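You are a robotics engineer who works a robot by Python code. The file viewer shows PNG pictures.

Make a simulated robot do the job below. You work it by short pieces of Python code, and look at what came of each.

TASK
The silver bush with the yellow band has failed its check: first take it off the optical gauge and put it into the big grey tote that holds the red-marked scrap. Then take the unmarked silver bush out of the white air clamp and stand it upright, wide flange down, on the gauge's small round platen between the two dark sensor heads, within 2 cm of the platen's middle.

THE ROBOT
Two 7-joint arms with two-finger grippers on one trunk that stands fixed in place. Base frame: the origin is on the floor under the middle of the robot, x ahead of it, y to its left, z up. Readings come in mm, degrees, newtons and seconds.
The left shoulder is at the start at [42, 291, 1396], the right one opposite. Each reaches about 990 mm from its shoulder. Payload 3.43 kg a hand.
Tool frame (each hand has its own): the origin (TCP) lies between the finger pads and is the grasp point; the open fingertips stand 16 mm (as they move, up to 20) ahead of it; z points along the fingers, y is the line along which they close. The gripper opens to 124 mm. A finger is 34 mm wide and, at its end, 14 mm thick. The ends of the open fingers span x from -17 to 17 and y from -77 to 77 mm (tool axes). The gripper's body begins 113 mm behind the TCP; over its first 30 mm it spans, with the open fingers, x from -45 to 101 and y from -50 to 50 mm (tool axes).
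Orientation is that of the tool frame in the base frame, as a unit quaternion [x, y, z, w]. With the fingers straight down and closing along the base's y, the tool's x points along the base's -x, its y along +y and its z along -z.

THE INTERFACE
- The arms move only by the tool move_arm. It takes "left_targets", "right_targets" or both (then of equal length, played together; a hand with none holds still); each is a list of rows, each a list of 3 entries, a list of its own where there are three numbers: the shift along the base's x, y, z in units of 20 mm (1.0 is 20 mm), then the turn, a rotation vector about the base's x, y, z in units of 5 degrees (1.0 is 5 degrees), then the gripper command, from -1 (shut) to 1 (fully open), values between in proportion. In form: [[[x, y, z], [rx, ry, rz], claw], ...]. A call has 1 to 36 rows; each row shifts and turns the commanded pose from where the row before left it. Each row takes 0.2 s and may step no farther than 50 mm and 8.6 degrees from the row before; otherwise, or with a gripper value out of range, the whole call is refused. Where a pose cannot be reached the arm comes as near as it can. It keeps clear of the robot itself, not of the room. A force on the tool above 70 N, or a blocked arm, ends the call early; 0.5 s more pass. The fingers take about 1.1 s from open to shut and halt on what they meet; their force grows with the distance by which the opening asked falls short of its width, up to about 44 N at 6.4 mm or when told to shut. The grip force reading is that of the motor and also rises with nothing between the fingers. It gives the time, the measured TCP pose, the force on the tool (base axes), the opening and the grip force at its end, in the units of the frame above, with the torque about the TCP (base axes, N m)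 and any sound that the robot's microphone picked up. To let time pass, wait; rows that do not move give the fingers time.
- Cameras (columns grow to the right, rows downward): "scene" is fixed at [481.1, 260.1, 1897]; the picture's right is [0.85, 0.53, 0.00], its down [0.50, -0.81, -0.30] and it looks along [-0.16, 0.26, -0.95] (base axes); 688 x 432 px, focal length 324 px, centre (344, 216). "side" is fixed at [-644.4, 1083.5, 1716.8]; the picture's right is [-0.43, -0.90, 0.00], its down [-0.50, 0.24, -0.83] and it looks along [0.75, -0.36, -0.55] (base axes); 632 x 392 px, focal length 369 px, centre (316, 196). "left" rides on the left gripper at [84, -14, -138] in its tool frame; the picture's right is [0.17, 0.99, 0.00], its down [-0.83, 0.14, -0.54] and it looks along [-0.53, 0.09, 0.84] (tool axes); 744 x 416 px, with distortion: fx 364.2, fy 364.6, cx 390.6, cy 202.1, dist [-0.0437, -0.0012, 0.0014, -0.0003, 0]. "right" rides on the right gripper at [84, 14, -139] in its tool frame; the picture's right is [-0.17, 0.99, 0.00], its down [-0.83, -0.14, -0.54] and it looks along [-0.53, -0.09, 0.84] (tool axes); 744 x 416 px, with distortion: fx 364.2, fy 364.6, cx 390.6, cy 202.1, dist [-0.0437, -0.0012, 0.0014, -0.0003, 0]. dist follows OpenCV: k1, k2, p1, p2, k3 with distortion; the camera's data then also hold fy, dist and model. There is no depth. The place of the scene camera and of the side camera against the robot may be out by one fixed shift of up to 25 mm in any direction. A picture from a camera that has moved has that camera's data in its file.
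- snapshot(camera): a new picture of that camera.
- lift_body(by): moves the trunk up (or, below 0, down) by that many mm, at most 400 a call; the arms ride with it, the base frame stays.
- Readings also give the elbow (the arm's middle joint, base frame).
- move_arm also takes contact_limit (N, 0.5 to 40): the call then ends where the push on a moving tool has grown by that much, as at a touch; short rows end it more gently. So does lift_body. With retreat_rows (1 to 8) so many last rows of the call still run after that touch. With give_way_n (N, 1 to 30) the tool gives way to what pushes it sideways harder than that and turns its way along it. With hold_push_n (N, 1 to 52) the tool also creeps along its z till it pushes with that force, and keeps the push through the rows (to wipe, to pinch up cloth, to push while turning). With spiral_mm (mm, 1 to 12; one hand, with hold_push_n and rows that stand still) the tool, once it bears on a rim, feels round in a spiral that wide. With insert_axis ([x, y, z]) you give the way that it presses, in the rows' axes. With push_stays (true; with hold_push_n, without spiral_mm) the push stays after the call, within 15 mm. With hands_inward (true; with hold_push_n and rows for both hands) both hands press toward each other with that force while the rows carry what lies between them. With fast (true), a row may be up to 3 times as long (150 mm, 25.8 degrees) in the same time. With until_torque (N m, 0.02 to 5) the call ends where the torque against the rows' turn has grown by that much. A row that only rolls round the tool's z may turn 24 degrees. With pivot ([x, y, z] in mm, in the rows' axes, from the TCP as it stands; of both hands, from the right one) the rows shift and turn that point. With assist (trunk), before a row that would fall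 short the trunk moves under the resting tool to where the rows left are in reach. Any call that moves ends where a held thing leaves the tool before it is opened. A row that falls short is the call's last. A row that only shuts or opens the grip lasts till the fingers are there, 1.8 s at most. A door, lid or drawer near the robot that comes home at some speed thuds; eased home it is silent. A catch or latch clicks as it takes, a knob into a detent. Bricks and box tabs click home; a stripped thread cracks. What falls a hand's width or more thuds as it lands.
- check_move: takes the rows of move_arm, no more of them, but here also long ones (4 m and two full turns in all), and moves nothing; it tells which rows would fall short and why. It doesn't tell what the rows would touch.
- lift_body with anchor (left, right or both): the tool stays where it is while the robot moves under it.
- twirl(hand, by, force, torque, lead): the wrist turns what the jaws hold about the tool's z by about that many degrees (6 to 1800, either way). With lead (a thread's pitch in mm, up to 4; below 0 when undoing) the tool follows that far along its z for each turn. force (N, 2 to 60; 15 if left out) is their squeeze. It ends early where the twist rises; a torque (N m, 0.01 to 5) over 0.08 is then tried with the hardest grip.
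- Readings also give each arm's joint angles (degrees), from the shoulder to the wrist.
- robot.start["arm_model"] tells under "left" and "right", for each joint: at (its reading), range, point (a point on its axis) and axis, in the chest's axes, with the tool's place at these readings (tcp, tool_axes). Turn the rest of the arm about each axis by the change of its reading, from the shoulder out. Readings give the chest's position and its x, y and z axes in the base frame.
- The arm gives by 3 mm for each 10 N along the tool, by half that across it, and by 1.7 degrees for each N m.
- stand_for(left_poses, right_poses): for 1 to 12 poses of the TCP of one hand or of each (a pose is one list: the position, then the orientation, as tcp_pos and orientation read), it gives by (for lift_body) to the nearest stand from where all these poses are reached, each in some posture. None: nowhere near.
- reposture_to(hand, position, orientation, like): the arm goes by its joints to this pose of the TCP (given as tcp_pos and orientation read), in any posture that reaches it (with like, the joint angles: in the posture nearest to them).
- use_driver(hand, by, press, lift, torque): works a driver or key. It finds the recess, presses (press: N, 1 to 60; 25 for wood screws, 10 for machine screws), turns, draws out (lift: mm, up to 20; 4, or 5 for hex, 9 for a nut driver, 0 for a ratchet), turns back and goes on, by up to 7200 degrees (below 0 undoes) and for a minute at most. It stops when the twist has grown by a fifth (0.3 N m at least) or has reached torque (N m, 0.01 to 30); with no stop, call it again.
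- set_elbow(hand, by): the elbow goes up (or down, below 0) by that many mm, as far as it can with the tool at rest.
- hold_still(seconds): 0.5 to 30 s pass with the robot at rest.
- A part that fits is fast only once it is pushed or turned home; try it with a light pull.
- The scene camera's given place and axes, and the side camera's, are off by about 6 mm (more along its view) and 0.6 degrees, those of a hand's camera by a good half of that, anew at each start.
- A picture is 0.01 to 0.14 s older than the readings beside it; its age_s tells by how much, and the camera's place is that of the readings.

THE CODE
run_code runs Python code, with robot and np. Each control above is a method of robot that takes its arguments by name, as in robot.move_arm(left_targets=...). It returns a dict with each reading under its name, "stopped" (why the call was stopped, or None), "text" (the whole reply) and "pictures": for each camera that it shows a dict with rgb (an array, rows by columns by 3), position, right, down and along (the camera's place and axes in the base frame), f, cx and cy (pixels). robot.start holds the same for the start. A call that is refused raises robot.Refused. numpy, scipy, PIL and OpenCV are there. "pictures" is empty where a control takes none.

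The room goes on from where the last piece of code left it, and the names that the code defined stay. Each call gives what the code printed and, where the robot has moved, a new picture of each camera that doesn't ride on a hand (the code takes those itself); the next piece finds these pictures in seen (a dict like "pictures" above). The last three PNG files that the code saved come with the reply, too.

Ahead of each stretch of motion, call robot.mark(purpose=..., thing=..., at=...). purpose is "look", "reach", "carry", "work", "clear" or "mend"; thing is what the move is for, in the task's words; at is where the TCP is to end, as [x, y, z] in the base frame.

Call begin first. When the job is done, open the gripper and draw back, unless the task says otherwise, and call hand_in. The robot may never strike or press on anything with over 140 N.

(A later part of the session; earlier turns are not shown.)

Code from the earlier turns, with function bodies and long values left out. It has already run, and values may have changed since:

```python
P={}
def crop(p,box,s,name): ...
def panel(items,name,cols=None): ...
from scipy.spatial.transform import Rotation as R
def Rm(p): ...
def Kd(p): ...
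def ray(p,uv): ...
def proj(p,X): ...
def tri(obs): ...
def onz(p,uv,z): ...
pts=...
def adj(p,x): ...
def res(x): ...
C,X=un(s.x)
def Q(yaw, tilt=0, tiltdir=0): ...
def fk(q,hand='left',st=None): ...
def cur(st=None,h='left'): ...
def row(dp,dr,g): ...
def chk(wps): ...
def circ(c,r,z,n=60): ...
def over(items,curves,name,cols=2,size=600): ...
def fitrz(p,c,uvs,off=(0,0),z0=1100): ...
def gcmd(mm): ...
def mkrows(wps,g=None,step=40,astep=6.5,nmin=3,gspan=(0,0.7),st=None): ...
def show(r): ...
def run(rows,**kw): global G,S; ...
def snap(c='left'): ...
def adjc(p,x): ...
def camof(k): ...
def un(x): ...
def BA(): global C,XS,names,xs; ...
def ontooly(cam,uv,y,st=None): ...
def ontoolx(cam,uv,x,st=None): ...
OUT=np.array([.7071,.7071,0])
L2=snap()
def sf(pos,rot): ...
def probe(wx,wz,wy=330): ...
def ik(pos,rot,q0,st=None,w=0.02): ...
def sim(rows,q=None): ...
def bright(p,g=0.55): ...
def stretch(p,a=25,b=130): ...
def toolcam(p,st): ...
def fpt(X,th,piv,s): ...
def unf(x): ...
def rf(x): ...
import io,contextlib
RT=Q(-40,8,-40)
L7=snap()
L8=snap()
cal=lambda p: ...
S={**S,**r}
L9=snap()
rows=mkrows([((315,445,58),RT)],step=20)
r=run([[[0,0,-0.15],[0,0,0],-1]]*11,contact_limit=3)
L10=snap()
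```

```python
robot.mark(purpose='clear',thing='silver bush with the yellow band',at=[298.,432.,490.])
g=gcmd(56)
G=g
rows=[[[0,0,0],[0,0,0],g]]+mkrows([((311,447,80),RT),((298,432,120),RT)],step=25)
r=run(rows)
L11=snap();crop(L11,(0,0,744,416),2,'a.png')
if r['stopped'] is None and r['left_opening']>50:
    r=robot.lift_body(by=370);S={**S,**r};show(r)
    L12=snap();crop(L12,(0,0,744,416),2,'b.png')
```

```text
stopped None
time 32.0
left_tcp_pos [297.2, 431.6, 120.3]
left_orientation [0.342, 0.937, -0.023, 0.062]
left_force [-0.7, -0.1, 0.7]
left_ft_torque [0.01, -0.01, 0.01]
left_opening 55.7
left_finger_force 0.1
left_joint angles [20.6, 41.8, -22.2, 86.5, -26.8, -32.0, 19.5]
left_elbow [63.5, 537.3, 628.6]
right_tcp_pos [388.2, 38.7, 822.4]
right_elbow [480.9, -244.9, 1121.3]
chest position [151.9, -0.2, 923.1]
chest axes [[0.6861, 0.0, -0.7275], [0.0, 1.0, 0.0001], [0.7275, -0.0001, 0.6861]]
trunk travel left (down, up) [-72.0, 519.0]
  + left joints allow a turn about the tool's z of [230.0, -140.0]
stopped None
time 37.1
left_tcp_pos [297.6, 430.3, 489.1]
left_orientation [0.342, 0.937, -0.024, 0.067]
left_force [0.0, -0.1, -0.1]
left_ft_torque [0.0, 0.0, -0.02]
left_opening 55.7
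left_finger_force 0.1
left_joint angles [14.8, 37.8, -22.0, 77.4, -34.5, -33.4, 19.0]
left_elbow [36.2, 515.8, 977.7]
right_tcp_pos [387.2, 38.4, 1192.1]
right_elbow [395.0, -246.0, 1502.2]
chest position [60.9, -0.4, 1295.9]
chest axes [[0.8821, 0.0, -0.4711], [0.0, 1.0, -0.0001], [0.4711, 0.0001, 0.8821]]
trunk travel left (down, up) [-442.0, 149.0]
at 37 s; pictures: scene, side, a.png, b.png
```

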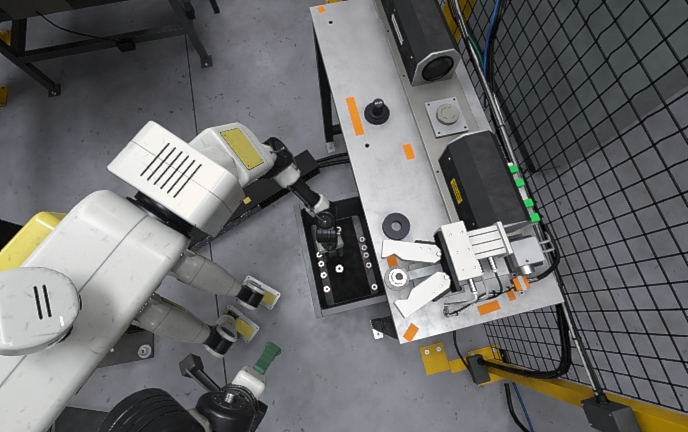

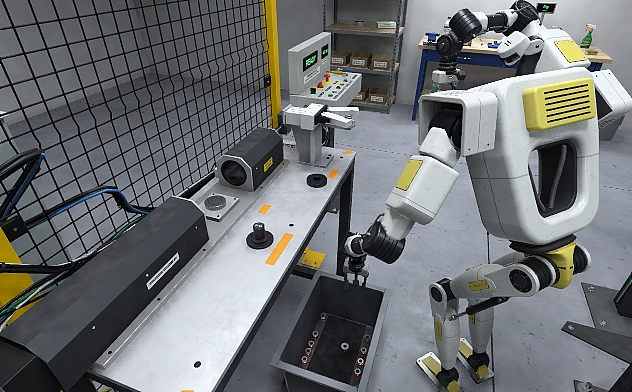

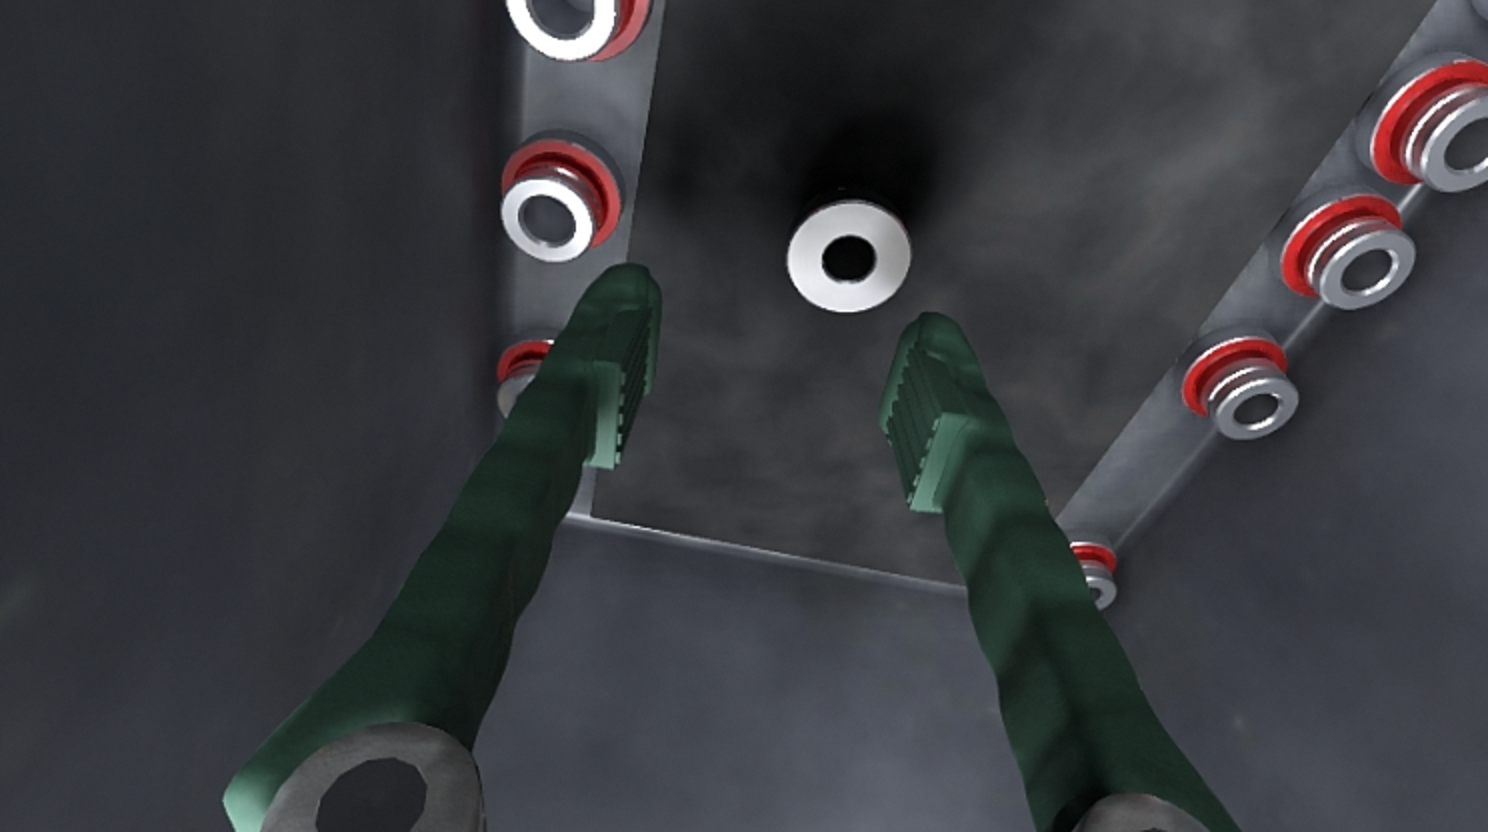

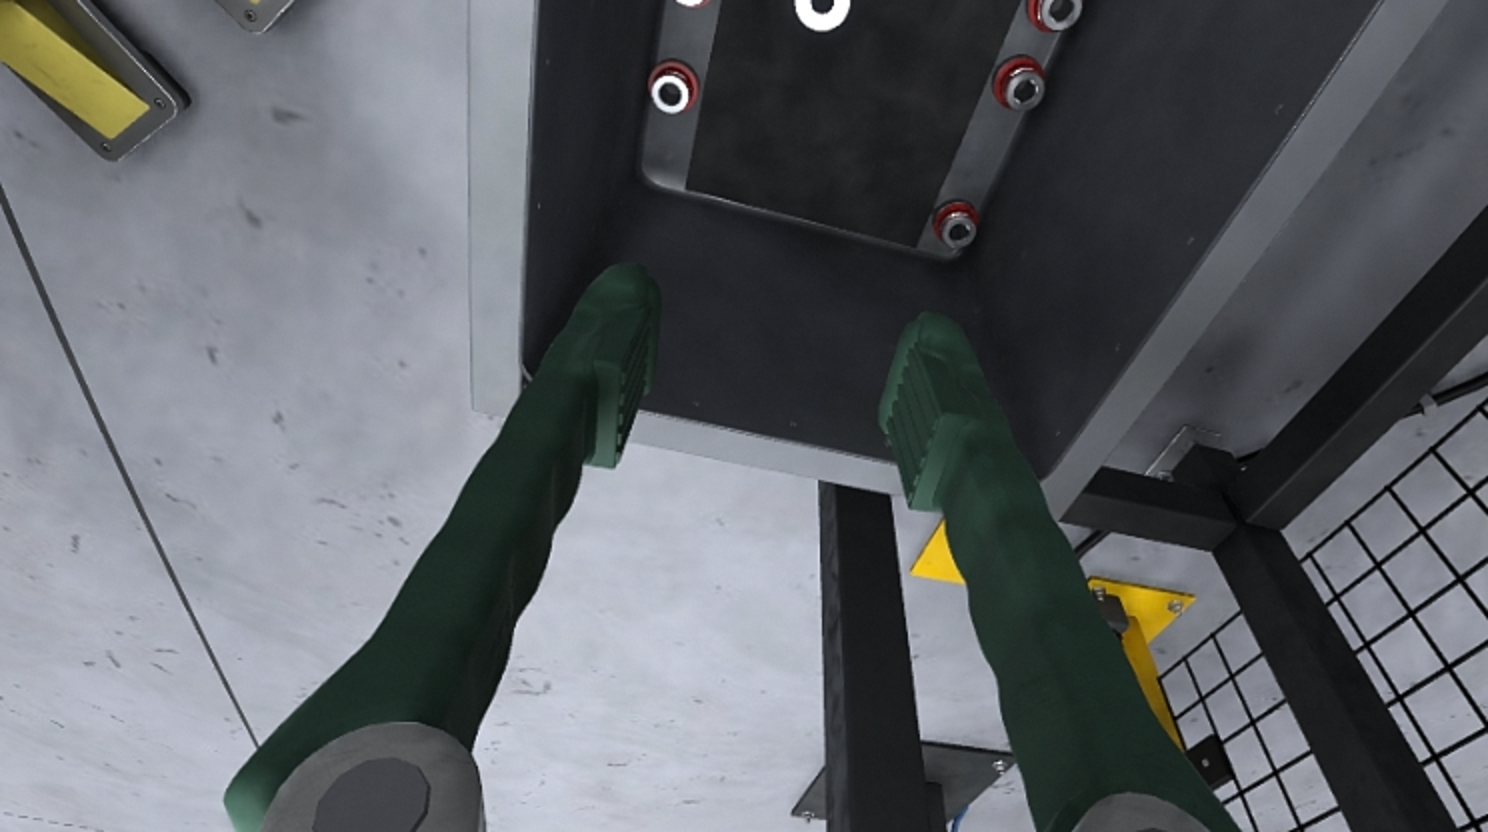

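```python
U=XS['utop'];Y=XS['ytop']
for yaw in [45,-45]:
    RU=Q(yaw,10,yaw)
    gU=np.r_[U[:2],U[2]+7]-(8*OUT if yaw==45 else 0)
    preU=gU-50*RU.apply([0,0,1])
    ys=[-22,-5,15,35] if yaw==45 else [-41,-42,-43,-44]
    w=[((225,490,760),Q(ys[0],8,ys[0])),((225,545,975),Q(ys[1],9,ys[1])),((340,510,1140),Q(ys[2],10,ys[2])),((440,420,1240),Q(ys[3],10,ys[3])),(preU,RU)]
    rows=mkrows(w,g=gcmd(39),step=44)
    RP=Q(55,10,55)
    ext=[row(gU-preU,R.identity(),0),row(preU-gU,R.identity(),0),row(np.array([420,560,1230])-preU,R.identity(),0),row(np.array([-10,320,-130]),RP*RU.inv(),0),row(np.array([20,52,-70]),R.identity(),0)]
    print(yaw,len(rows),robot.check_move(left_targets=rows+ext)['text']);sim(rows+ext)
    if yaw==45: rows45=rows
```

```text
45 25 left hand would fall short: row 13, 14, 15, 16, 17, 18, 19, 20, 21, 22, 23, 24, 25, 26, 27, 28, 29, 30 (row 13: joint 4, 5 at its end (1 is at the shoulder); short by 28.0 mm and 2.0 degrees; another posture of the arm reaches the last pose; with assist the robot looks for a place from which the rows are in reach)
[281.  438.4 529.1] [  8.6  41.8 -17.6  87.6 -37.8 -35.8  26.7] el [  9.4 539.8 999.7] wr [253.3 459.4 771.6] 0.0
[251.4 455.6 609.6] [ -3.6  49.8  -8.1 105.  -44.1 -37.9  43.1] el [ -26.6  581.6 1055.4] wr [222.1 473.8 852.1] 0.0
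[231.2 473.8 690.7] [-17.3  58.1   5.  119.2 -49.9 -36.5  60.6] el [ -42.   618.9 1122.7] wr [200.5 489.1 933.3] 0.0
[225.  493.2 772.6] [-31.9  61.4  27.1 130.3 -60.9 -32.1  77.5] el [ -55.6  635.5 1176.1] wr [ 192.9  505.5 1015.2] 0.0
[225.  519.9 857.4] [-40.   59.2  52.5 138.4 -77.1 -21.8  92.7] el [ -76.8  634.1 1202.8] wr [ 190.1  528.7 1099.8] 0.0
[225.  542.  940.9] [-52.3  59.7  79.4 143.6 -84.   -7.1 105.1] el [ -85.1  638.7 1252.5] wr [ 187.8  547.1 1183. ] 0.0
[ 236.1  542.4 1017. ] [-66.   60.1 103.8 144.  -84.    7.5 115.1] el [ -85.   639.9 1305.8] wr [ 195.4  560.  1253.9] 13.5
[ 290.9  527.6 1088. ] [-66.   63.7 116.5 144.  -84.   14.7 129. ] el [ -64.6  648.4 1311. ] wr [ 215.3  551.8 1305.3] 43.0
[ 348.8  505.3 1151. ] [-66.   69.9 126.5 143.6 -84.   18.  144.8] el [ -27.9  660.8 1313.2] wr [ 238.   534.6 1345.4] 75.4
[ 397.7  461.  1216. ] [-66.   77.6 135.2 141.7 -84.   21.7 162.2] el [  20.   671.3 1313.4] wr [ 262.4  515.9 1382.5] 113.6
[ 453.5  409.  1240. ] [-66.   89.1 134.  135.2 -84.   18.4 172. ] el [  97.1  675.7 1307.4] wr [ 321.8  500.7 1388.6] 140.8
[ 510.8  365.7 1236.3] [ -1.8 145.8  44.4  98.5 -84.   41.7 172. ] el [ 263.5  488.3 1561.8] wr [ 524.1  364.9 1494.5] 49.8
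[ 529.3  362.9 1185. ] [-11.3 143.2  49.3  96.3 -84.   35.8 172. ] el [ 299.7  501.6 1522.4] wr [ 552.9  370.7 1442.3] 60.5
[ 420.  560. 1230.] [ 29.  126.7  14.9 113.9 -84.   29.8 166.4] el [ 105.7  594.1 1523.7] wr [ 390.   529.9 1471.3] 0.0
[ 430.  932. 1030.] [-19.2 118.1  -6.   44.4 -46.3  45.6 135.5] el [ 231.3  631.6 1383.9] wr [ 405.6  897.2 1271.3] 0.0
-45 25 left hand would fall short: row 14, 15, 16, 17, 18, 19, 20, 21, 22, 23, 24, 25, 26, 27, 28, 29, 30 (row 14: joint 1, 5 at its end (1 is at the shoulder); short by 18.0 mm and 0.0 degrees; another posture of the arm reaches the last pose; with assist the robot looks for a place from which the rows are in reach)
[281.  438.4 528.9] [  9.2  42.4 -18.5  87.4 -38.1 -35.1  24.7] el [  12.8  542.4 1001.1] wr [254.4 460.7 771.4] 0.0
[251.6 455.4 609. ] [ -2.   52.  -10.8 104.3 -44.1 -35.8  37. ] el [ -15.5  590.1 1061.6] wr [225.3 477.8 851.5] 0.0
[231.3 473.6 689.7] [-16.4  62.5   1.5 118.2 -47.8 -32.8  49.1] el [ -22.4  632.4 1137.9] wr [205.4 495.9 932.3] 0.0
[225.  492.8 771.2] [-33.6  64.3  27.4 128.6 -59.3 -27.7  58.1] el [ -42.9  643.9 1188.6] wr [ 199.1  515.4 1013.8] 0.0
[225.  519.3 855.6] [-40.9  60.5  53.3 135.4 -76.4 -16.6  64.2] el [ -70.7  638.1 1208.4] wr [ 198.1  543.1 1097.9] 0.0
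[225.  541.7 938.7] [-52.   60.4  79.  139.2 -84.   -1.6  67.8] el [ -80.6  640.8 1252.3] wr [ 197.   566.7 1180.8] 0.0
[ 235.   542.7 1014.7] [-66.   60.4 103.1 141.5 -84.   11.7  71.5] el [ -83.1  640.8 1305.3] wr [ 199.7  570.8 1252.6] 6.6
[ 288.6  528.3 1085.6] [-66.   64.3 115.1 140.5 -84.   19.8  76.8] el [ -60.7  650.  1310. ] wr [ 223.4  566.6 1304.3] 36.8
[ 346.7  506.4 1148.4] [-66.   71.3 124.1 137.4 -84.   24.3  82.9] el [ -18.4  663.6 1311.4] wr [ 256.2  558.5 1346.6] 63.9
[ 394.5  461.5 1213.5] [-66.   79.4 133.3 135.7 -84.   28.4  91.7] el [  32.5  673.2 1311.8] wr [ 283.5  535.4 1387.3] 92.5
[ 451.1  412.9 1240. ] [ 10.  123.   46.4 116.7 -84.   38.2  96.6] el [ 170.8  600.9 1497.1] wr [ 420.6  442.6 1481.2] 0.0
[ 514.7  380.7 1236.3] [  0.8 131.7  48.  107.6 -77.1  37.7  97.3] el [ 223.4  561.9 1520. ] wr [ 484.6  410.7 1477.6] 0.0
[ 534.9  368.5 1185. ] [ -5.9 131.8  48.  109.1 -71.3  32.  100.9] el [ 249.9  561.4 1502. ] wr [ 504.9  398.6 1426.3] 0.0
[ 420.  560. 1230.] [ 32.  122.   10.7 105.4 -84.   39.1  67.5] el [  95.9  613.8 1497.1] wr [ 389.9  590.1 1471.3] 0.0
[ 430.  932. 1030.] [-24.  116.4   5.5  38.8 -56.3  42.6 126.1] el [ 235.4  633.9 1367.9] wr [ 405.6  897.1 1271.3] 0.0
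at 37 s; pictures: scene, side
```

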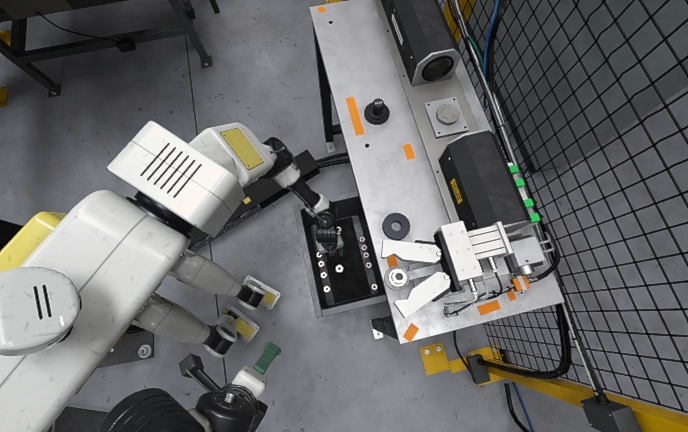

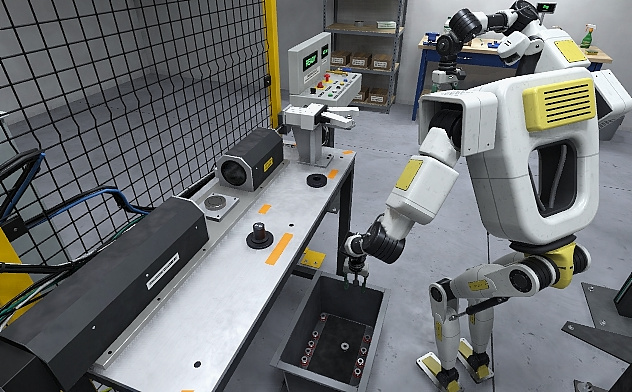

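```python
RU=Q(-45,10,-45);gU=np.r_[U[:2],U[2]+7];preU=gU-50*RU.apply([0,0,1])
ext=[row(gU-preU,R.identity(),0),row(preU-gU,R.identity(),0),row(np.array([420,560,1230])-preU,R.identity(),0),row(np.array([-10,320,-130]),RP*RU.inv(),0),row(np.array([20,52,-70]),R.identity(),0)]
cands={
'fwd':[((380,340,720),RT),((410,305,1000),RU),((420,320,1230),RU),(preU,RU)],
'fwd2':[((420,290,650),RT),((440,260,950),RU),((430,300,1230),RU),(preU,RU)],
'left':[((130,600,680),RT),((110,660,980),RU),((300,620,1120),RU),((440,470,1235),RU),(preU,RU)],
'left2':[((30,700,680),RT),((20,760,1000),RU),((280,700,1120),RU),((440,490,1235),RU),(preU,RU)],
}
for t,td in [(30,45),(30,135),(30,225),(30,-45),(50,0),(50,-45)]:
    cands['t%d_%d'%(t,td)]=[((240,470,720),Q(-42,t*.8,td)),((250,510,990),Q(-43,t,td)),((350,500,1150),Q(-44,t*.8,td)),((440,420,1245),Q(-45,t*.4,td)),(preU,RU)]
for k,w in cands.items():
    rows=mkrows(w,g=gcmd(42),step=44)
    print(k,len(rows),robot.check_move(left_targets=(rows+ext)[:36])['text'][:260])
print(robot.check_move(left_targets=[row(preU-cur()[0],RU*cur()[1].inv(),0)])['text'])
```

```text
fwd 26 left hand would fall short: row 21, 22, 23, 24, 25, 26, 28, 29, 30, 31 (row 21: joint 1, 5 at its end (1 is at the shoulder); short by 22.0 mm and 0.0 degrees; another posture of the arm reaches the last pose; with assist the robot looks for a place from which
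fwd2 27 left hand would fall short: row 23, 24, 25, 26, 27, 29, 30, 31, 32 (row 23: joint 1, 5 at its end (1 is at the shoulder); short by 12.0 mm and 0.0 degrees; another posture of the arm reaches the last pose; with assist the robot looks for a place from which the
left 32 left hand would fall short: row 17, 18, 19, 20, 21, 22, 23, 24, 25, 26, 27, 28, 29, 30, 31, 32, 33, 34, 35, 36 (row 17: joint 1, 5 at its end (1 is at the shoulder); short by 26.0 mm and 0.0 degrees; another posture of the arm reaches the last pose; with assis
left2 41 left hand would fall short: row 20, 21, 22, 23, 24, 25, 26, 27, 28, 29, 30, 31, 32, 33, 34, 36 (row 20: joint 1, 5 at its end (1 is at the shoulder); short by 22.0 mm and 0.0 degrees; another posture of the arm reaches the last pose; with assist the robot look
t30_45 24 left hand would fall short: row 9, 10, 11, 12, 13, 14, 15, 16, 17, 18, 19, 20, 21, 22, 23, 24, 25, 26, 27, 28 (row 9: joint 4 at its end (1 is at the shoulder); short by 18.0 mm and 0.0 degrees; another posture of the arm reaches the last pose; with assist the
t30_135 26 left hand would fall short: row 12, 13, 14, 15, 16, 17, 18, 19, 20, 21, 22, 23, 24, 25, 26, 27, 28, 29, 30, 31 (row 12: joint 3, 5 at its end (1 is at the shoulder); short by 18.0 mm and 0.0 degrees; another posture of the arm reaches the last pose; with assis
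t30_225 24 every row is in reach
t30_-45 24 left hand would fall short: row 17, 18, 19, 20, 21, 22, 23, 24, 25, 26, 27, 28, 29 (row 17: joint 1, 5 at its end (1 is at the shoulder); short by 31.0 mm and 1.0 degrees; another posture of the arm reaches the last pose; with assist the robot looks for a plac
t50_0 24 left hand would fall short: row 12, 13, 14, 15, 16, 17, 18, 19, 20, 21, 22, 23, 24, 25, 26, 27, 28, 29 (row 12: joint 1, 4 at its end (1 is at the shoulder); short by 38.0 mm and 1.0 degrees; another posture of the arm reaches the last pose; with assist the ro
t50_-45 24 left hand would fall short: row 19, 20, 21, 22, 23, 24, 25, 26, 27, 28, 29 (row 19: joint 1, 5 at its end (1 is at the shoulder); short by 35.0 mm and 4.0 degrees; another posture of the arm reaches the last pose; with assist the robot looks for a place from w
left hand would fall short: row 1 (row 1: joint 1, 5 at its end (1 is at the shoulder); short by 32.0 mm and 0.0 degrees; another posture of the arm reaches the last pose; with assist the robot looks for a place from which the rows are in reach)
at 37 s; pictures: scene, side
```

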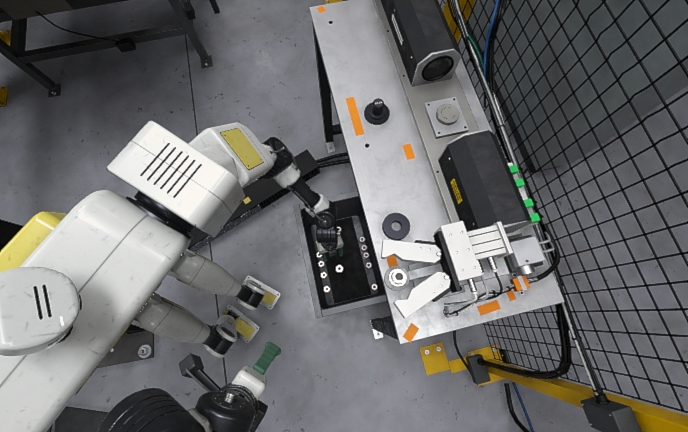

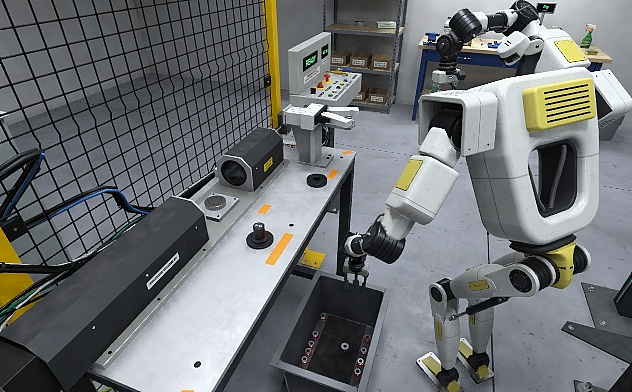

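```python
def simclear(rows):
    p,r_=cur();q=np.array(S['left_joint angles']);mn=1e9;mg=1e9;dq=0;qs=[]
    for rw in rows:
        p=p+np.array(rw[0])*20;r_=R.from_rotvec(np.radians(np.array(rw[1])*5))*r_
        q1,e=ik(p,r_,q);dq=max(dq,abs(q1-q).max());q=q1;J=fk(q)[2];qs.append(q)
        for a,b in [(J[3],J[4]),(J[4],J[5]),(J[5],p+r_.apply([0,0,-110]))]:
            for t in np.linspace(0,1,6):
                x=a+(b-a)*t;du=max(0,(893-x[0]-x[1])*.7071);dz=max(0,x[2]-952,880-x[2]);mn=min(mn,np.hypot(du,dz))
    qs=np.array(qs);return round(mn),round(dq),qs.min(0),qs.max(0)
good={}
for t in [12,20,28]:
  for td in [180,225,270]:
    def W(wr,rot): return (np.array(wr)+245*rot.apply([0,0,1]),rot)
    w=[W((215,500,940),Q(-42,t,td)),W((290,540,1220),Q(-43,t,td)),W((380,510,1410),Q(-44,t*.5,td)),W((440,450,1485),Q(-45,6,-70)),(preU,RU)]
    rows=mkrows(w,g=gcmd(42),step=44)
    c=robot.check_move(left_targets=(rows+ext)[:36])['text']
    print(t,td,len(rows),c[:200],simclear(rows))
    if c.startswith('every'): good[t,td]=rows
```

```text
12 180 26 left hand would fall short: row 12, 13, 14, 15, 16, 17, 18, 19, 20, 21, 22, 23, 24, 25, 26, 27, 28, 29, 30, 31 (row 12: joint 1, 5 at its end (1 is at the shoulder); short by 23.0 mm and 0.0 degrees;  (91, 91, array([-66. ,  39.3, -21. ,  80.4, -84. , -38.4,  21. ]), array([ 12.9, 134.1, 132.7, 139.5, -36.3,  41.9,  97.4]))
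12 225 25 left hand would fall short: row 13, 14, 15, 16, 17, 18, 19, 20, 21, 22, 23, 24, 25, 26, 27, 28, 29, 30 (row 13: joint 1, 5 at its end (1 is at the shoulder); short by 40.0 mm and 0.0 degrees; another  (94, 91, array([-66. ,  39.3, -20.9,  80.6, -84. , -35.5,  21.2]), array([ 12.8, 134.2, 132.5, 139.1, -36.6,  42. ,  97.5]))
12 270 24 left hand would fall short: row 14, 15, 16, 17, 18, 19, 20, 21, 22, 23, 24, 25, 26, 27, 28, 29 (row 14: joint 1, 5 at its end (1 is at the shoulder); short by 40.0 mm and 1.0 degrees; another posture  (101, 91, array([-66. ,  39.4, -20.8,  80.8, -84. , -34.2,  21.1]), array([ 12.8, 134.2, 132.3, 137.2, -36.4,  42. ,  97.5]))
20 180 27 every row is in reach (85, 91, array([-66. ,  39.3, -21. ,  80.2, -84. , -38.6,  21.1]), array([ 13. , 134.1, 132.8, 141.5, -36.6,  41.9,  97.4]))
20 225 25 left hand would fall short: row 13, 14, 15, 16, 17, 18, 19, 20, 21, 22, 23, 24, 25, 26, 27, 28, 29, 30 (row 13: joint 1, 5 at its end (1 is at the shoulder); short by 42.0 mm and 0.0 degrees; another  (93, 91, array([-66. ,  39.3, -20.8,  80.5, -84. , -34.6,  21.4]), array([ 12.8, 134.2, 132.5, 140.7, -37. ,  42.1,  97.5]))
20 270 24 left hand would fall short: row 15, 16, 17, 18, 19, 20, 21, 22, 23, 24, 25, 26, 27, 28, 29 (row 15: joint 1, 5 at its end (1 is at the shoulder); short by 42.0 mm and 2.0 degrees; another posture of t (100, 91, array([-66. ,  39.3, -20.7,  80.8, -84. , -33.4,  21.2]), array([ 12.8, 134.2, 132.3, 136.6, -36.6,  41.9,  97.5]))
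28 180 29 every row is in reach (83, 9, array([ -0.5,  39.2, -27.3,  79.9, -84. , -38.9,  21.1]), array([ 30.8, 142.4,  27.3, 136.4, -36.7,  50.1, 102.9]))
28 225 26 every row is in reach (90, 91, array([-66. ,  39.1, -20.9,  80.4, -84. , -34.2,  21.5]), array([ 12.9, 134.2, 132.7, 141.9, -37.3,  41.9,  97.5]))
28 270 24 left hand would fall short: row 16, 17, 18, 19, 20, 21, 22, 23, 24, 25, 26, 27, 28, 29 (row 16: joint 1, 5 at its end (1 is at the shoulder); short by 43.0 mm and 3.0 degrees; another posture of the a (102, 91, array([-66. ,  39.1, -20.7,  80.8, -84. , -33.1,  21.3]), array([ 12.9, 134.2, 132.4, 136.7, -36.8,  41.9,  97.5]))
at 37 s; pictures: scene, side
```

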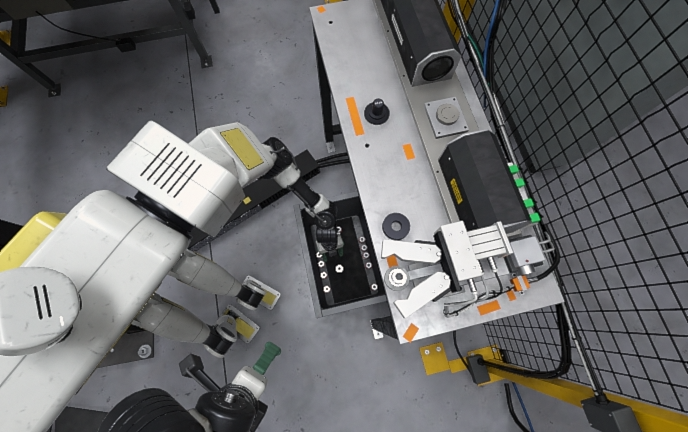

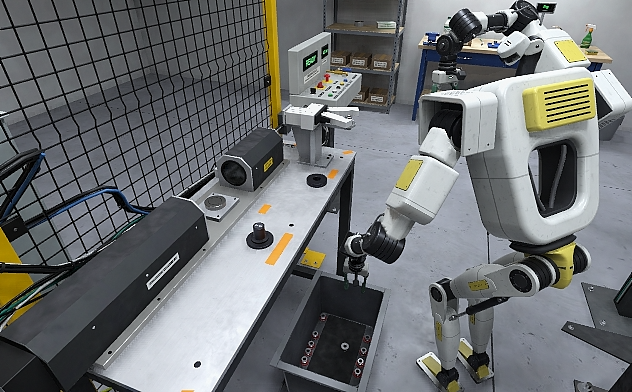

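```python
good={}
for t,td in [(28,180),(32,190),(35,200)]:
  for w1,w2 in [((195,485,940),(270,520,1220)),((215,460,940),(290,500,1220))]:
    w=[W(w1,Q(-42,t,td)),W(w2,Q(-43,t,td)),W((385,490,1410),Q(-44,t*.5,td)),W((450,440,1485),Q(-45,6,-80)),(preU,RU)]
    rows=mkrows(w,g=gcmd(42),step=44,astep=7.5)
    c=robot.check_move(left_targets=(rows+ext)[:36])['text']
    print(t,td,w1,len(rows),c[:200],simclear(rows))
    if c.startswith('every'): good[t,td,w1[0]]=rows
print(good.keys())
```

```text
28 180 (195, 485, 940) 30 every row is in reach (103, 11, array([ -3.3,  39.1, -28.1,  80. , -84. , -39.6,  21. ]), array([ 30.2, 144.8,  23.1, 141.8, -36.4,  52.2, 104.6]))
28 180 (215, 460, 940) 29 left hand would fall short: row 13, 14, 15, 16, 17, 18, 19, 20, 21, 22, 23, 24, 25, 26, 27, 28, 29, 31, 32, 33, 34 (row 13: joint 3, 5 at its end (1 is at the shoulder); short by 26.0 mm and 0.0 degre (106, 70, array([  1.7,  39. , -78.4,  80.2, -84. , -41.5,  21.2]), array([ 69. , 140. ,  31.9, 142.2, -36.6,  49.4, 101.3]))
32 190 (195, 485, 940) 31 every row is in reach (103, 10, array([ -2.9,  39. , -28.9,  79.9, -84. , -37.9,  21. ]), array([ 30.6, 145.2,  22.5, 142. , -36.6,  53.6, 104.9]))
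32 190 (215, 460, 940) 29 left hand would fall short: row 13, 14, 15, 16, 17, 18, 19, 20, 21, 22, 23, 24, 25, 26, 27, 28, 29, 31, 32, 33, 34 (row 13: joint 3, 5 at its end (1 is at the shoulder); short by 11.0 mm and 0.0 degre (106, 43, array([  1.7,  39. , -48.6,  80.1, -84. , -39.3,  21.3]), array([ 39.1, 140.8,  30.4, 142.3, -36.9,  51. , 101.8]))
35 200 (195, 485, 940) 31 every row is in reach (104, 13, array([ -3.2,  38.9, -29.6,  79.8, -84. , -36.1,  21.1]), array([ 30.4, 147. ,  19.6, 142.1, -36.8,  55.5, 106.2]))
35 200 (215, 460, 940) 29 every row is in reach (107, 11, array([  1.8,  38.9, -33.3,  80.2, -84. , -37.7,  21.4]), array([ 32.1, 139.8,  32.4, 142.8, -37.1,  51.4, 101.2]))
dict_keys([(28, 180, 195), (32, 190, 195), (35, 200, 195), (35, 200, 215)])
at 37 s; pictures: scene, side
```

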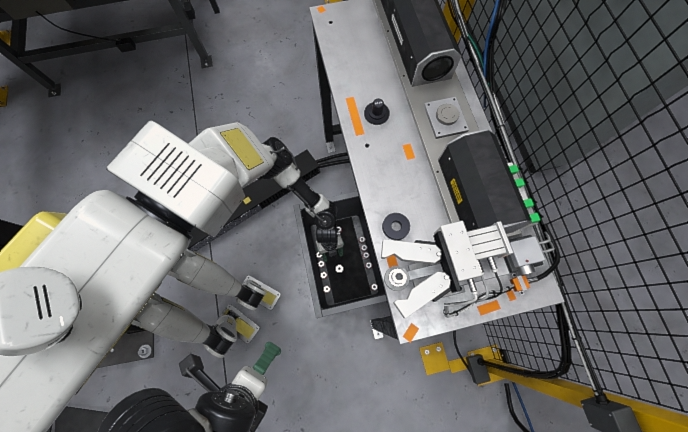

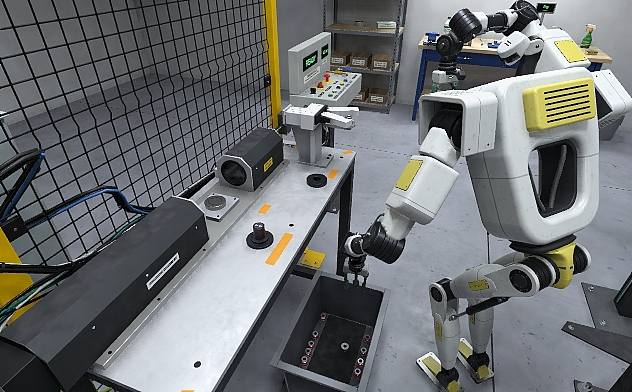

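```python
rows=good[28,180,195]
pp=cur()[0]+np.cumsum([np.array(x[0])*20 for x in rows],axis=0);print(pp[-12:])
assert all(p[2]>1225 for p in pp if p[0]>425)
robot.mark(purpose='reach',thing='unmarked silver bush',at=[float(v) for v in gU])
r=run(rows)
L13=snap();crop(L13,(0,0,744,416),2,'a.png')
def bush(T): return [(circ(T,14.2,T[2]),'red'),(circ(T,19.7,T[2]-16),'cyan'),(circ(T,19.7,T[2]-26),'blue')]
over([(cal(L13),U-[0,0,10],70)],bush(U)+[(circ(U,27.5,U[2]-26),'lime')],'b.png',1,980)
```

```text
[[ 210.1  514.3 1078. ]
 [ 240.4  509.1 1106.6]
 [ 272.4  502.8 1133.1]
 [ 304.3  495.5 1157.1]
 [ 334.5  487.2 1178.5]
 [ 364.5  472.8 1200.8]
 [ 395.1  453.2 1221.7]
 [ 426.6  431.9 1236.6]
 [ 459.2  412.1 1241.3]
 [ 493.3  393.5 1240.3]
 [ 516.8  381.  1237. ]
 [ 528.8  374.7 1234.2]]
stopped None
time 43.5
left_tcp_pos [530.1, 374.2, 1235.2]
left_orientation [0.382, 0.92, -0.034, 0.077]
left_force [0.3, 0.2, -0.2]
left_ft_torque [0.04, 0.03, 0.01]
left_opening 43.9
left_finger_force 0.1
left_joint angles [5.6, 139.1, 35.4, 106.3, -64.4, 42.1, 100.1]
left_elbow [220.9, 528.0, 1555.4]
right_tcp_pos [387.9, 39.1, 1193.8]
right_elbow [392.5, -249.0, 1501.1]
chest position [61.1, -0.5, 1295.7]
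chest axes [[0.8819, -0.0001, -0.4714], [0.0, 1.0, 0.0], [0.4714, 0.0, 0.8819]]
trunk travel left (down, up) [-442.0, 149.0]
  + left joints allow a turn about the tool's z of [270.0, -70.0]
at 43 s; pictures: scene, side, a.png, b.png
```

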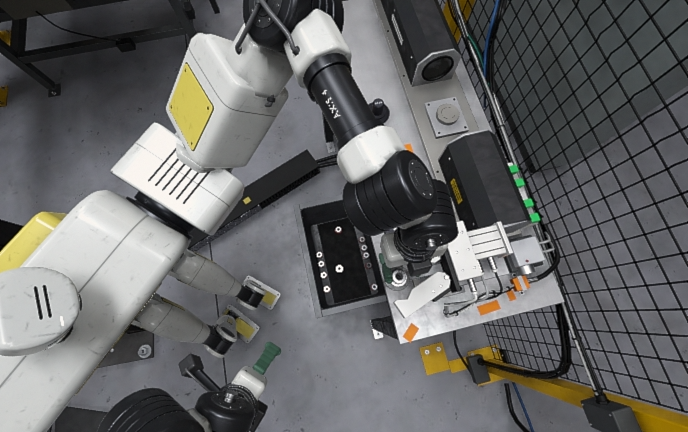

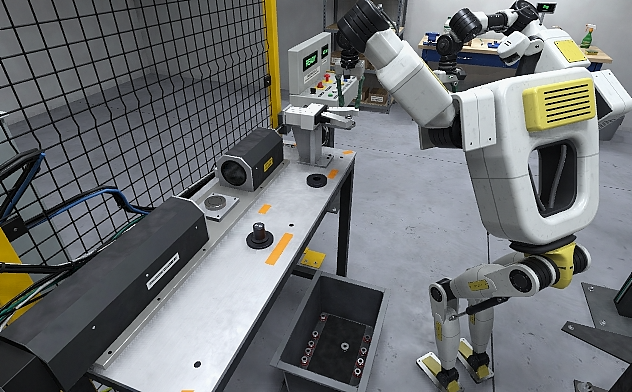

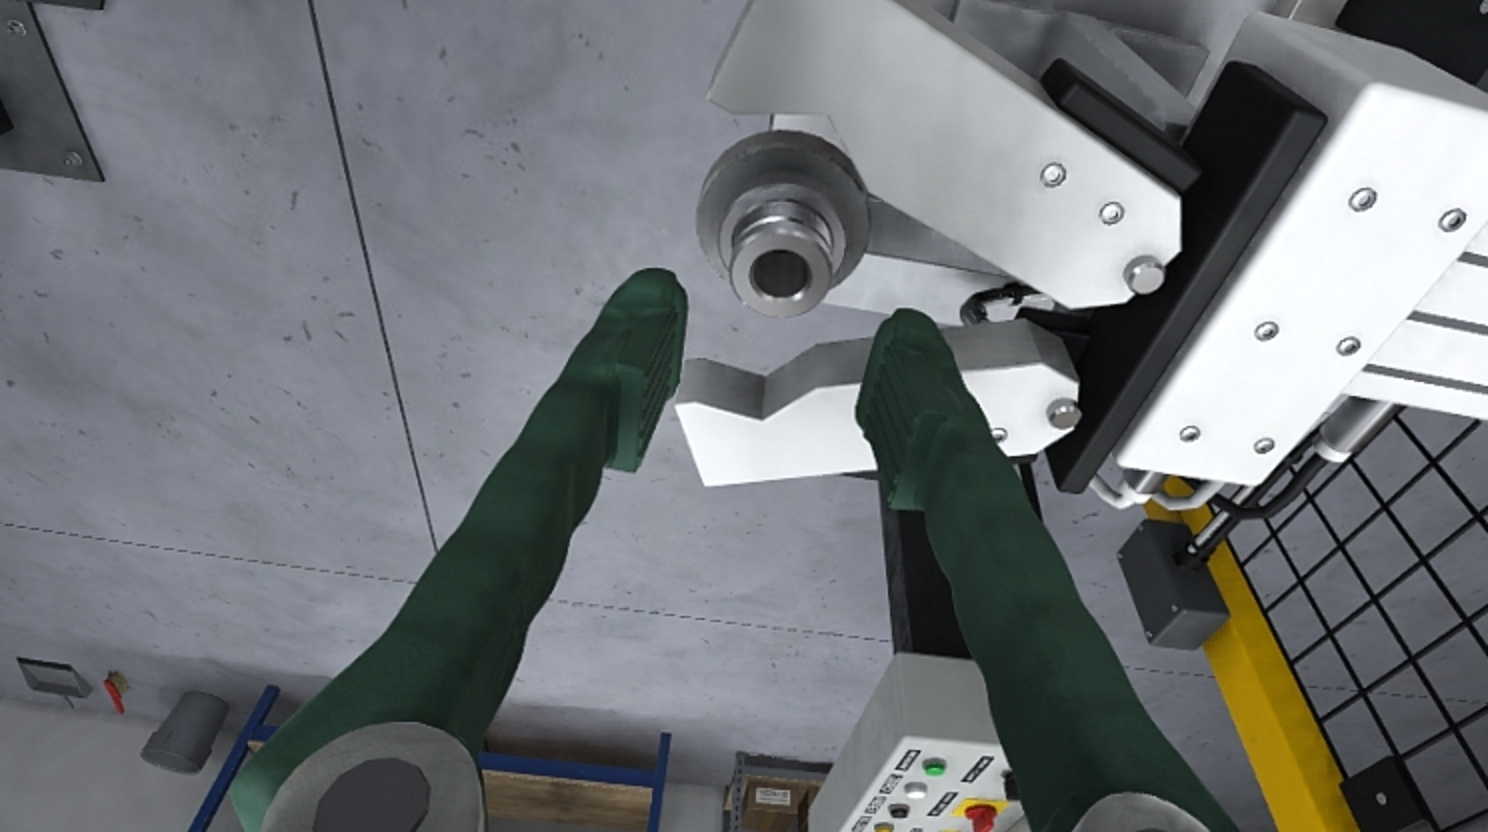

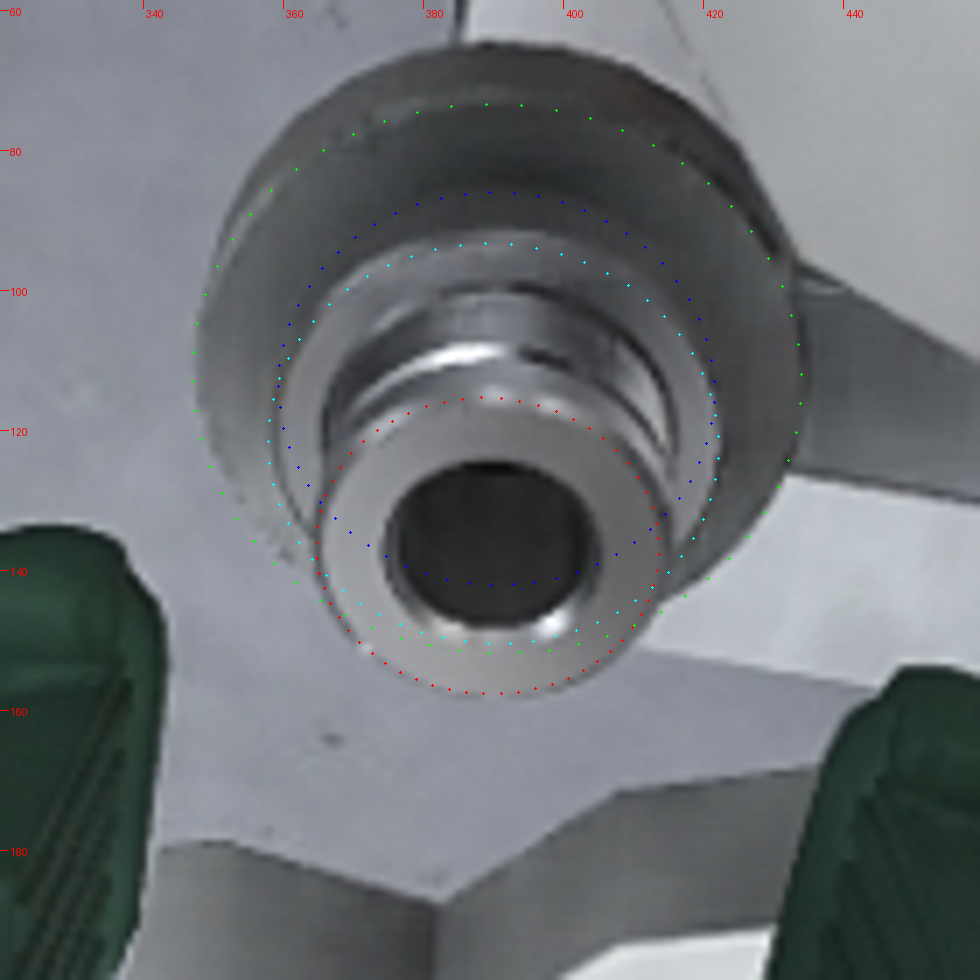

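```python
P['L13']=L13
pts['utop']['L13']=(389.8,137)
pts['jawtip']['L13']=(352,242.7)
pts['notchR']=dict(scene=(407.5,299.3),L13=(380.8,208.8))
pts['pinR']=dict(scene=(446.2,277),left=(355,261.3),L13=(532.5,207.3))
pts['pinL']=dict(scene=(438.3,253.3),left=(383.8,245.7),L13=(573.5,138.3))
with contextlib.redirect_stdout(io.StringIO()) as f: BA()
print('\n'.join(l for l in f.getvalue().split('\n') if l.startswith(('[[','utop','ytop','jaw','notch','pin','h1','fallen'))))
U=XS['utop'];Y=XS['ytop'];c13=C['L13']
print('flange',fitrz(c13,U,[(358.8,120),(422.5,121),(390,91.2),(412,100),(368,99.5)],(0,0),1160))
print('seat',fitrz(c13,U,[(347.3,110),(434.3,111),(390,72),(420,141),(357,137)],(0,0),1150))
V=np.array([-.7071,.7071,0])
uv_=lambda X:np.array([(X-U)@OUT,(X-U)@V,X[2]-U[2]])
zj=XS['jawtip'][2]
print('left jaw',[uv_(onz(c13,p,zj)) for p in [(354,49),(365,56),(414,57),(433,95),(534,153.5)]])
print('right jaw',[uv_(onz(c13,p,zj)) for p in [(338,202),(380.8,208.8),(408,193.5),(523,181)]])
def finger(tcp,op):
    o=[]
    for z,yo in [(19,op/2+12),(10,op/2+17),(-8,op/2+19)]:
        o.append([uv_(tcp+RU.apply([x,yo,z])) for x in (-17,17)])
    return np.array(o).reshape(-1,6)
gU=U+np.array([0,0,5.5])+2.0*V
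print(finger(gU,44));print('tip',uv_(gU+RU.apply([0,0,19.2])),uv_(gU+RU.apply([13,0,19.5])))
```

```text
[[1.46, -5.65, -0.92, -0.25, -0.13, -0.23], [-2.23, 2.17, 0.11, -0.32, 0.3, 0.35], [1.33, 2.06, 0.71, 0.16, 0.42, -0.31], [0.32, 3.15, 0.33, -0.04, -0.07, 0.42]] [ -3.8 -18.8  -5. ] 20.17892909096073
ytop [ 434.5  936.7 1028.2] [[0.2, -0.1], [0.2, 0.1], [0.4, 0.5], [-0.0, -0.2]]
utop [ 535.4  369.2 1178.9] [[-0.2, 0.0], [0.2, -0.7], [0.3, -0.4], [-0.1, 0.6], [0.0, -0.1]]
h1 [365.7 944.5 986.2] [[0.0, -0.0], [-0.1, 0.1], [-0.1, -0.1], [-0.2, -0.0], [0.2, -0.4], [0.1, 0.3]]
jawtip [ 587.2  300.2 1187.5] [[0.5, 0.2], [-0.2, -0.2], [0.1, -0.4], [0.0, 0.2]]
fallen [307.2 686.6 977.5] [[0.1, -0.1], [0.1, 0.1], [-0.0, 0.0]]
notchR [ 574.4  334.7 1184.1] [[-0.3, 0.0], [0.1, 0.0]]
pinR [ 622.6  418.5 1189.3] [[-0.1, -0.0], [-0.0, 0.4], [-0.0, -0.1]]
pinL [ 585.   455.1 1190.9] [[0.0, 0.0], [0.4, 0.1], [-0.1, 0.0]]
flange (array([  19.5, 1161.2]), array([ 0. ,  0. ,  0.2, -0.4,  0.1]))
seat (array([  27.5, 1152.6]), array([ 0.1, -0.3,  0.1, -0.4,  0.5]))
left jaw [array([-25.2,  49.1,   8.6]), array([-19.7,  46.8,   8.6]), array([ 3.1, 50.5,  8.6]), array([16.5, 33.6,  8.6]), array([81.1, 10.3,  8.6])]
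right jaw [array([-25. , -48.4,   8.6]), array([  2.8, -48.9,   8.6]), array([ 17.4, -32.7,   8.6]), array([83.1, -9.5,  8.6])]
[[ 34.  -18.  -10.3  34.   15.4 -16.2]
 [ 39.  -16.5  -1.4  39.   17.   -7.3]
 [ 41.  -13.4  16.3  41.   20.1  10.4]]
tip [ -0.   -1.3 -13.4] [ -0.   11.4 -16. ]
at 43 s; pictures: none, as the robot has not moved
```

```python
gU=U+np.array([0,0,5.2])+1.4*V-0.7*OUT
robot.mark(purpose='reach',thing='unmarked silver bush',at=[float(v) for v in gU])
p,r_=cur();n=10
rows=[row((gU-p)/n,R.from_rotvec((RU*r_.inv()).as_rotvec()/n),G) for i in range(n)]
r=run(rows,contact_limit=5)
L14=snap();print(uv_(cur()[0]))
over([(cal(L14),U-[0,0,10],90)],bush(U)+[(circ(U,27.5,U[2]-26),'lime')],'b.png',1,1080)
```

```text
stopped None
time 46.0
left_tcp_pos [533.4, 370.5, 1183.0]
left_orientation [0.382, 0.92, -0.033, 0.078]
left_force [-0.9, -0.3, -0.4]
left_ft_torque [0.02, -0.02, 0.03]
left_opening 43.9
left_finger_force 0.1
left_joint angles [1.1, 136.7, 35.1, 110.3, -60.3, 35.4, 103.5]
left_elbow [233.1, 540.8, 1536.4]
right_tcp_pos [387.8, 39.2, 1193.8]
right_elbow [392.5, -249.0, 1501.1]
chest position [61.1, -0.5, 1295.7]
chest axes [[0.8819, 0.0, -0.4714], [0.0, 1.0, 0.0], [0.4714, 0.0, 0.8819]]
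trunk travel left (down, up) [-442.0, 149.0]
  + left joints allow a turn about the tool's z of [280.0, -70.0]
[-0.5  2.3  4.1]
at 46 s; pictures: scene, side, b.png
```

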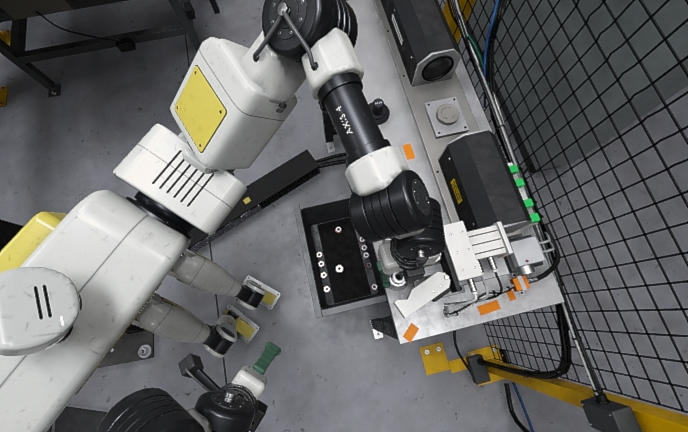

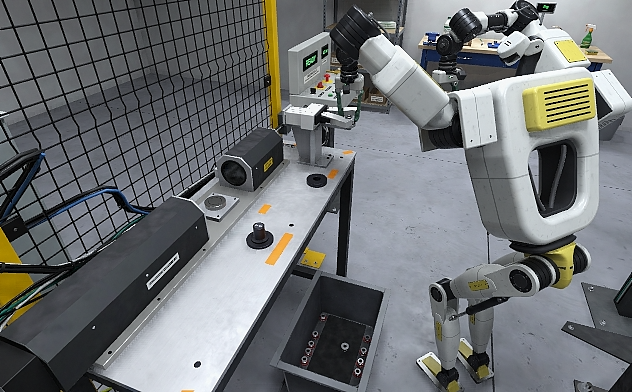

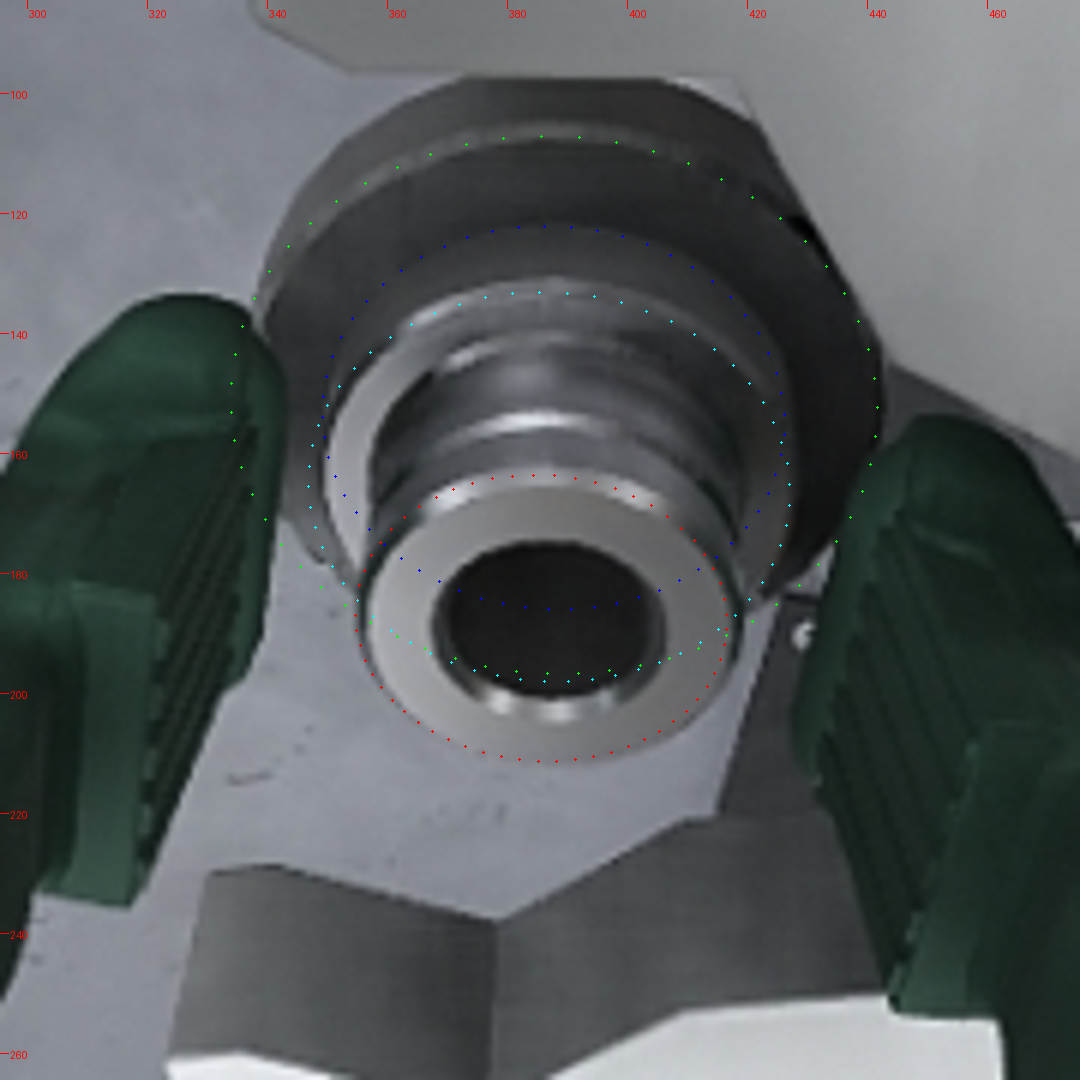

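```python
r=run([[[0,0,0],[0,0,0],-1.0]]);SG3=dict(S)
L15=snap()
panel([(L14,(388,175),70,5),(L15,(388,175),70,5),(L2,(388,175),70,5)],'a.png')
```

```text
stopped None
time 46.7
left_tcp_pos [532.7, 371.1, 1183.4]
left_orientation [0.38, 0.921, -0.032, 0.079]
left_force [0.3, -0.7, -1.0]
left_ft_torque [0.0, 0.02, 0.02]
left_opening 29.8
left_finger_force 42.2
left_joint angles [1.3, 136.5, 35.1, 110.9, -60.3, 34.8, 104.0]
left_elbow [233.4, 543.2, 1533.6]
right_tcp_pos [387.8, 39.1, 1193.8]
right_elbow [392.5, -249.0, 1501.1]
chest position [61.1, -0.6, 1295.7]
chest axes [[0.8819, 0.0, -0.4714], [0.0, 1.0, 0.0], [0.4714, 0.0, 0.8819]]
trunk travel left (down, up) [-442.0, 149.0]
  + left_mean force [0.02, 0.13, 0.18]
  + right_mean force [0.04, -0.08, 0.12]
  + left joints allow a turn about the tool's z of [280.0, -70.0]
at 47 s; pictures: scene, side
```

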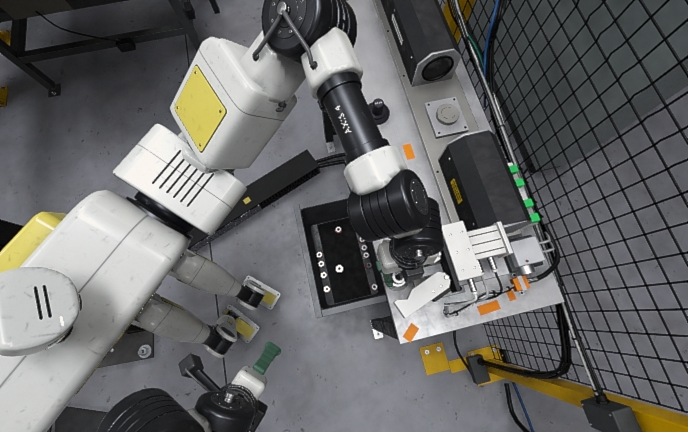

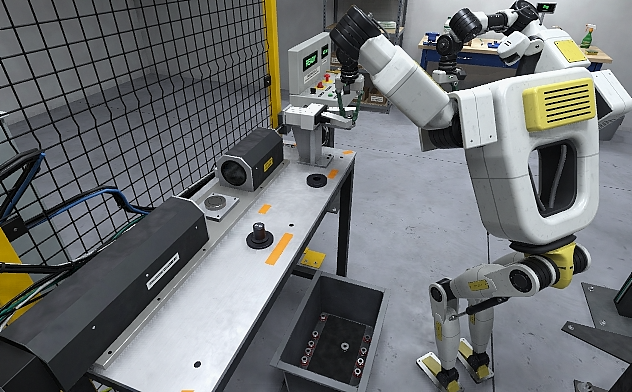

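```python
panel([(L14,(388,175),70,4),(L15,(388,175),70,4),(L2,(388,175),70,4)],'grip3.png')
```

```text
at 47 s; pictures: grip3.png
```

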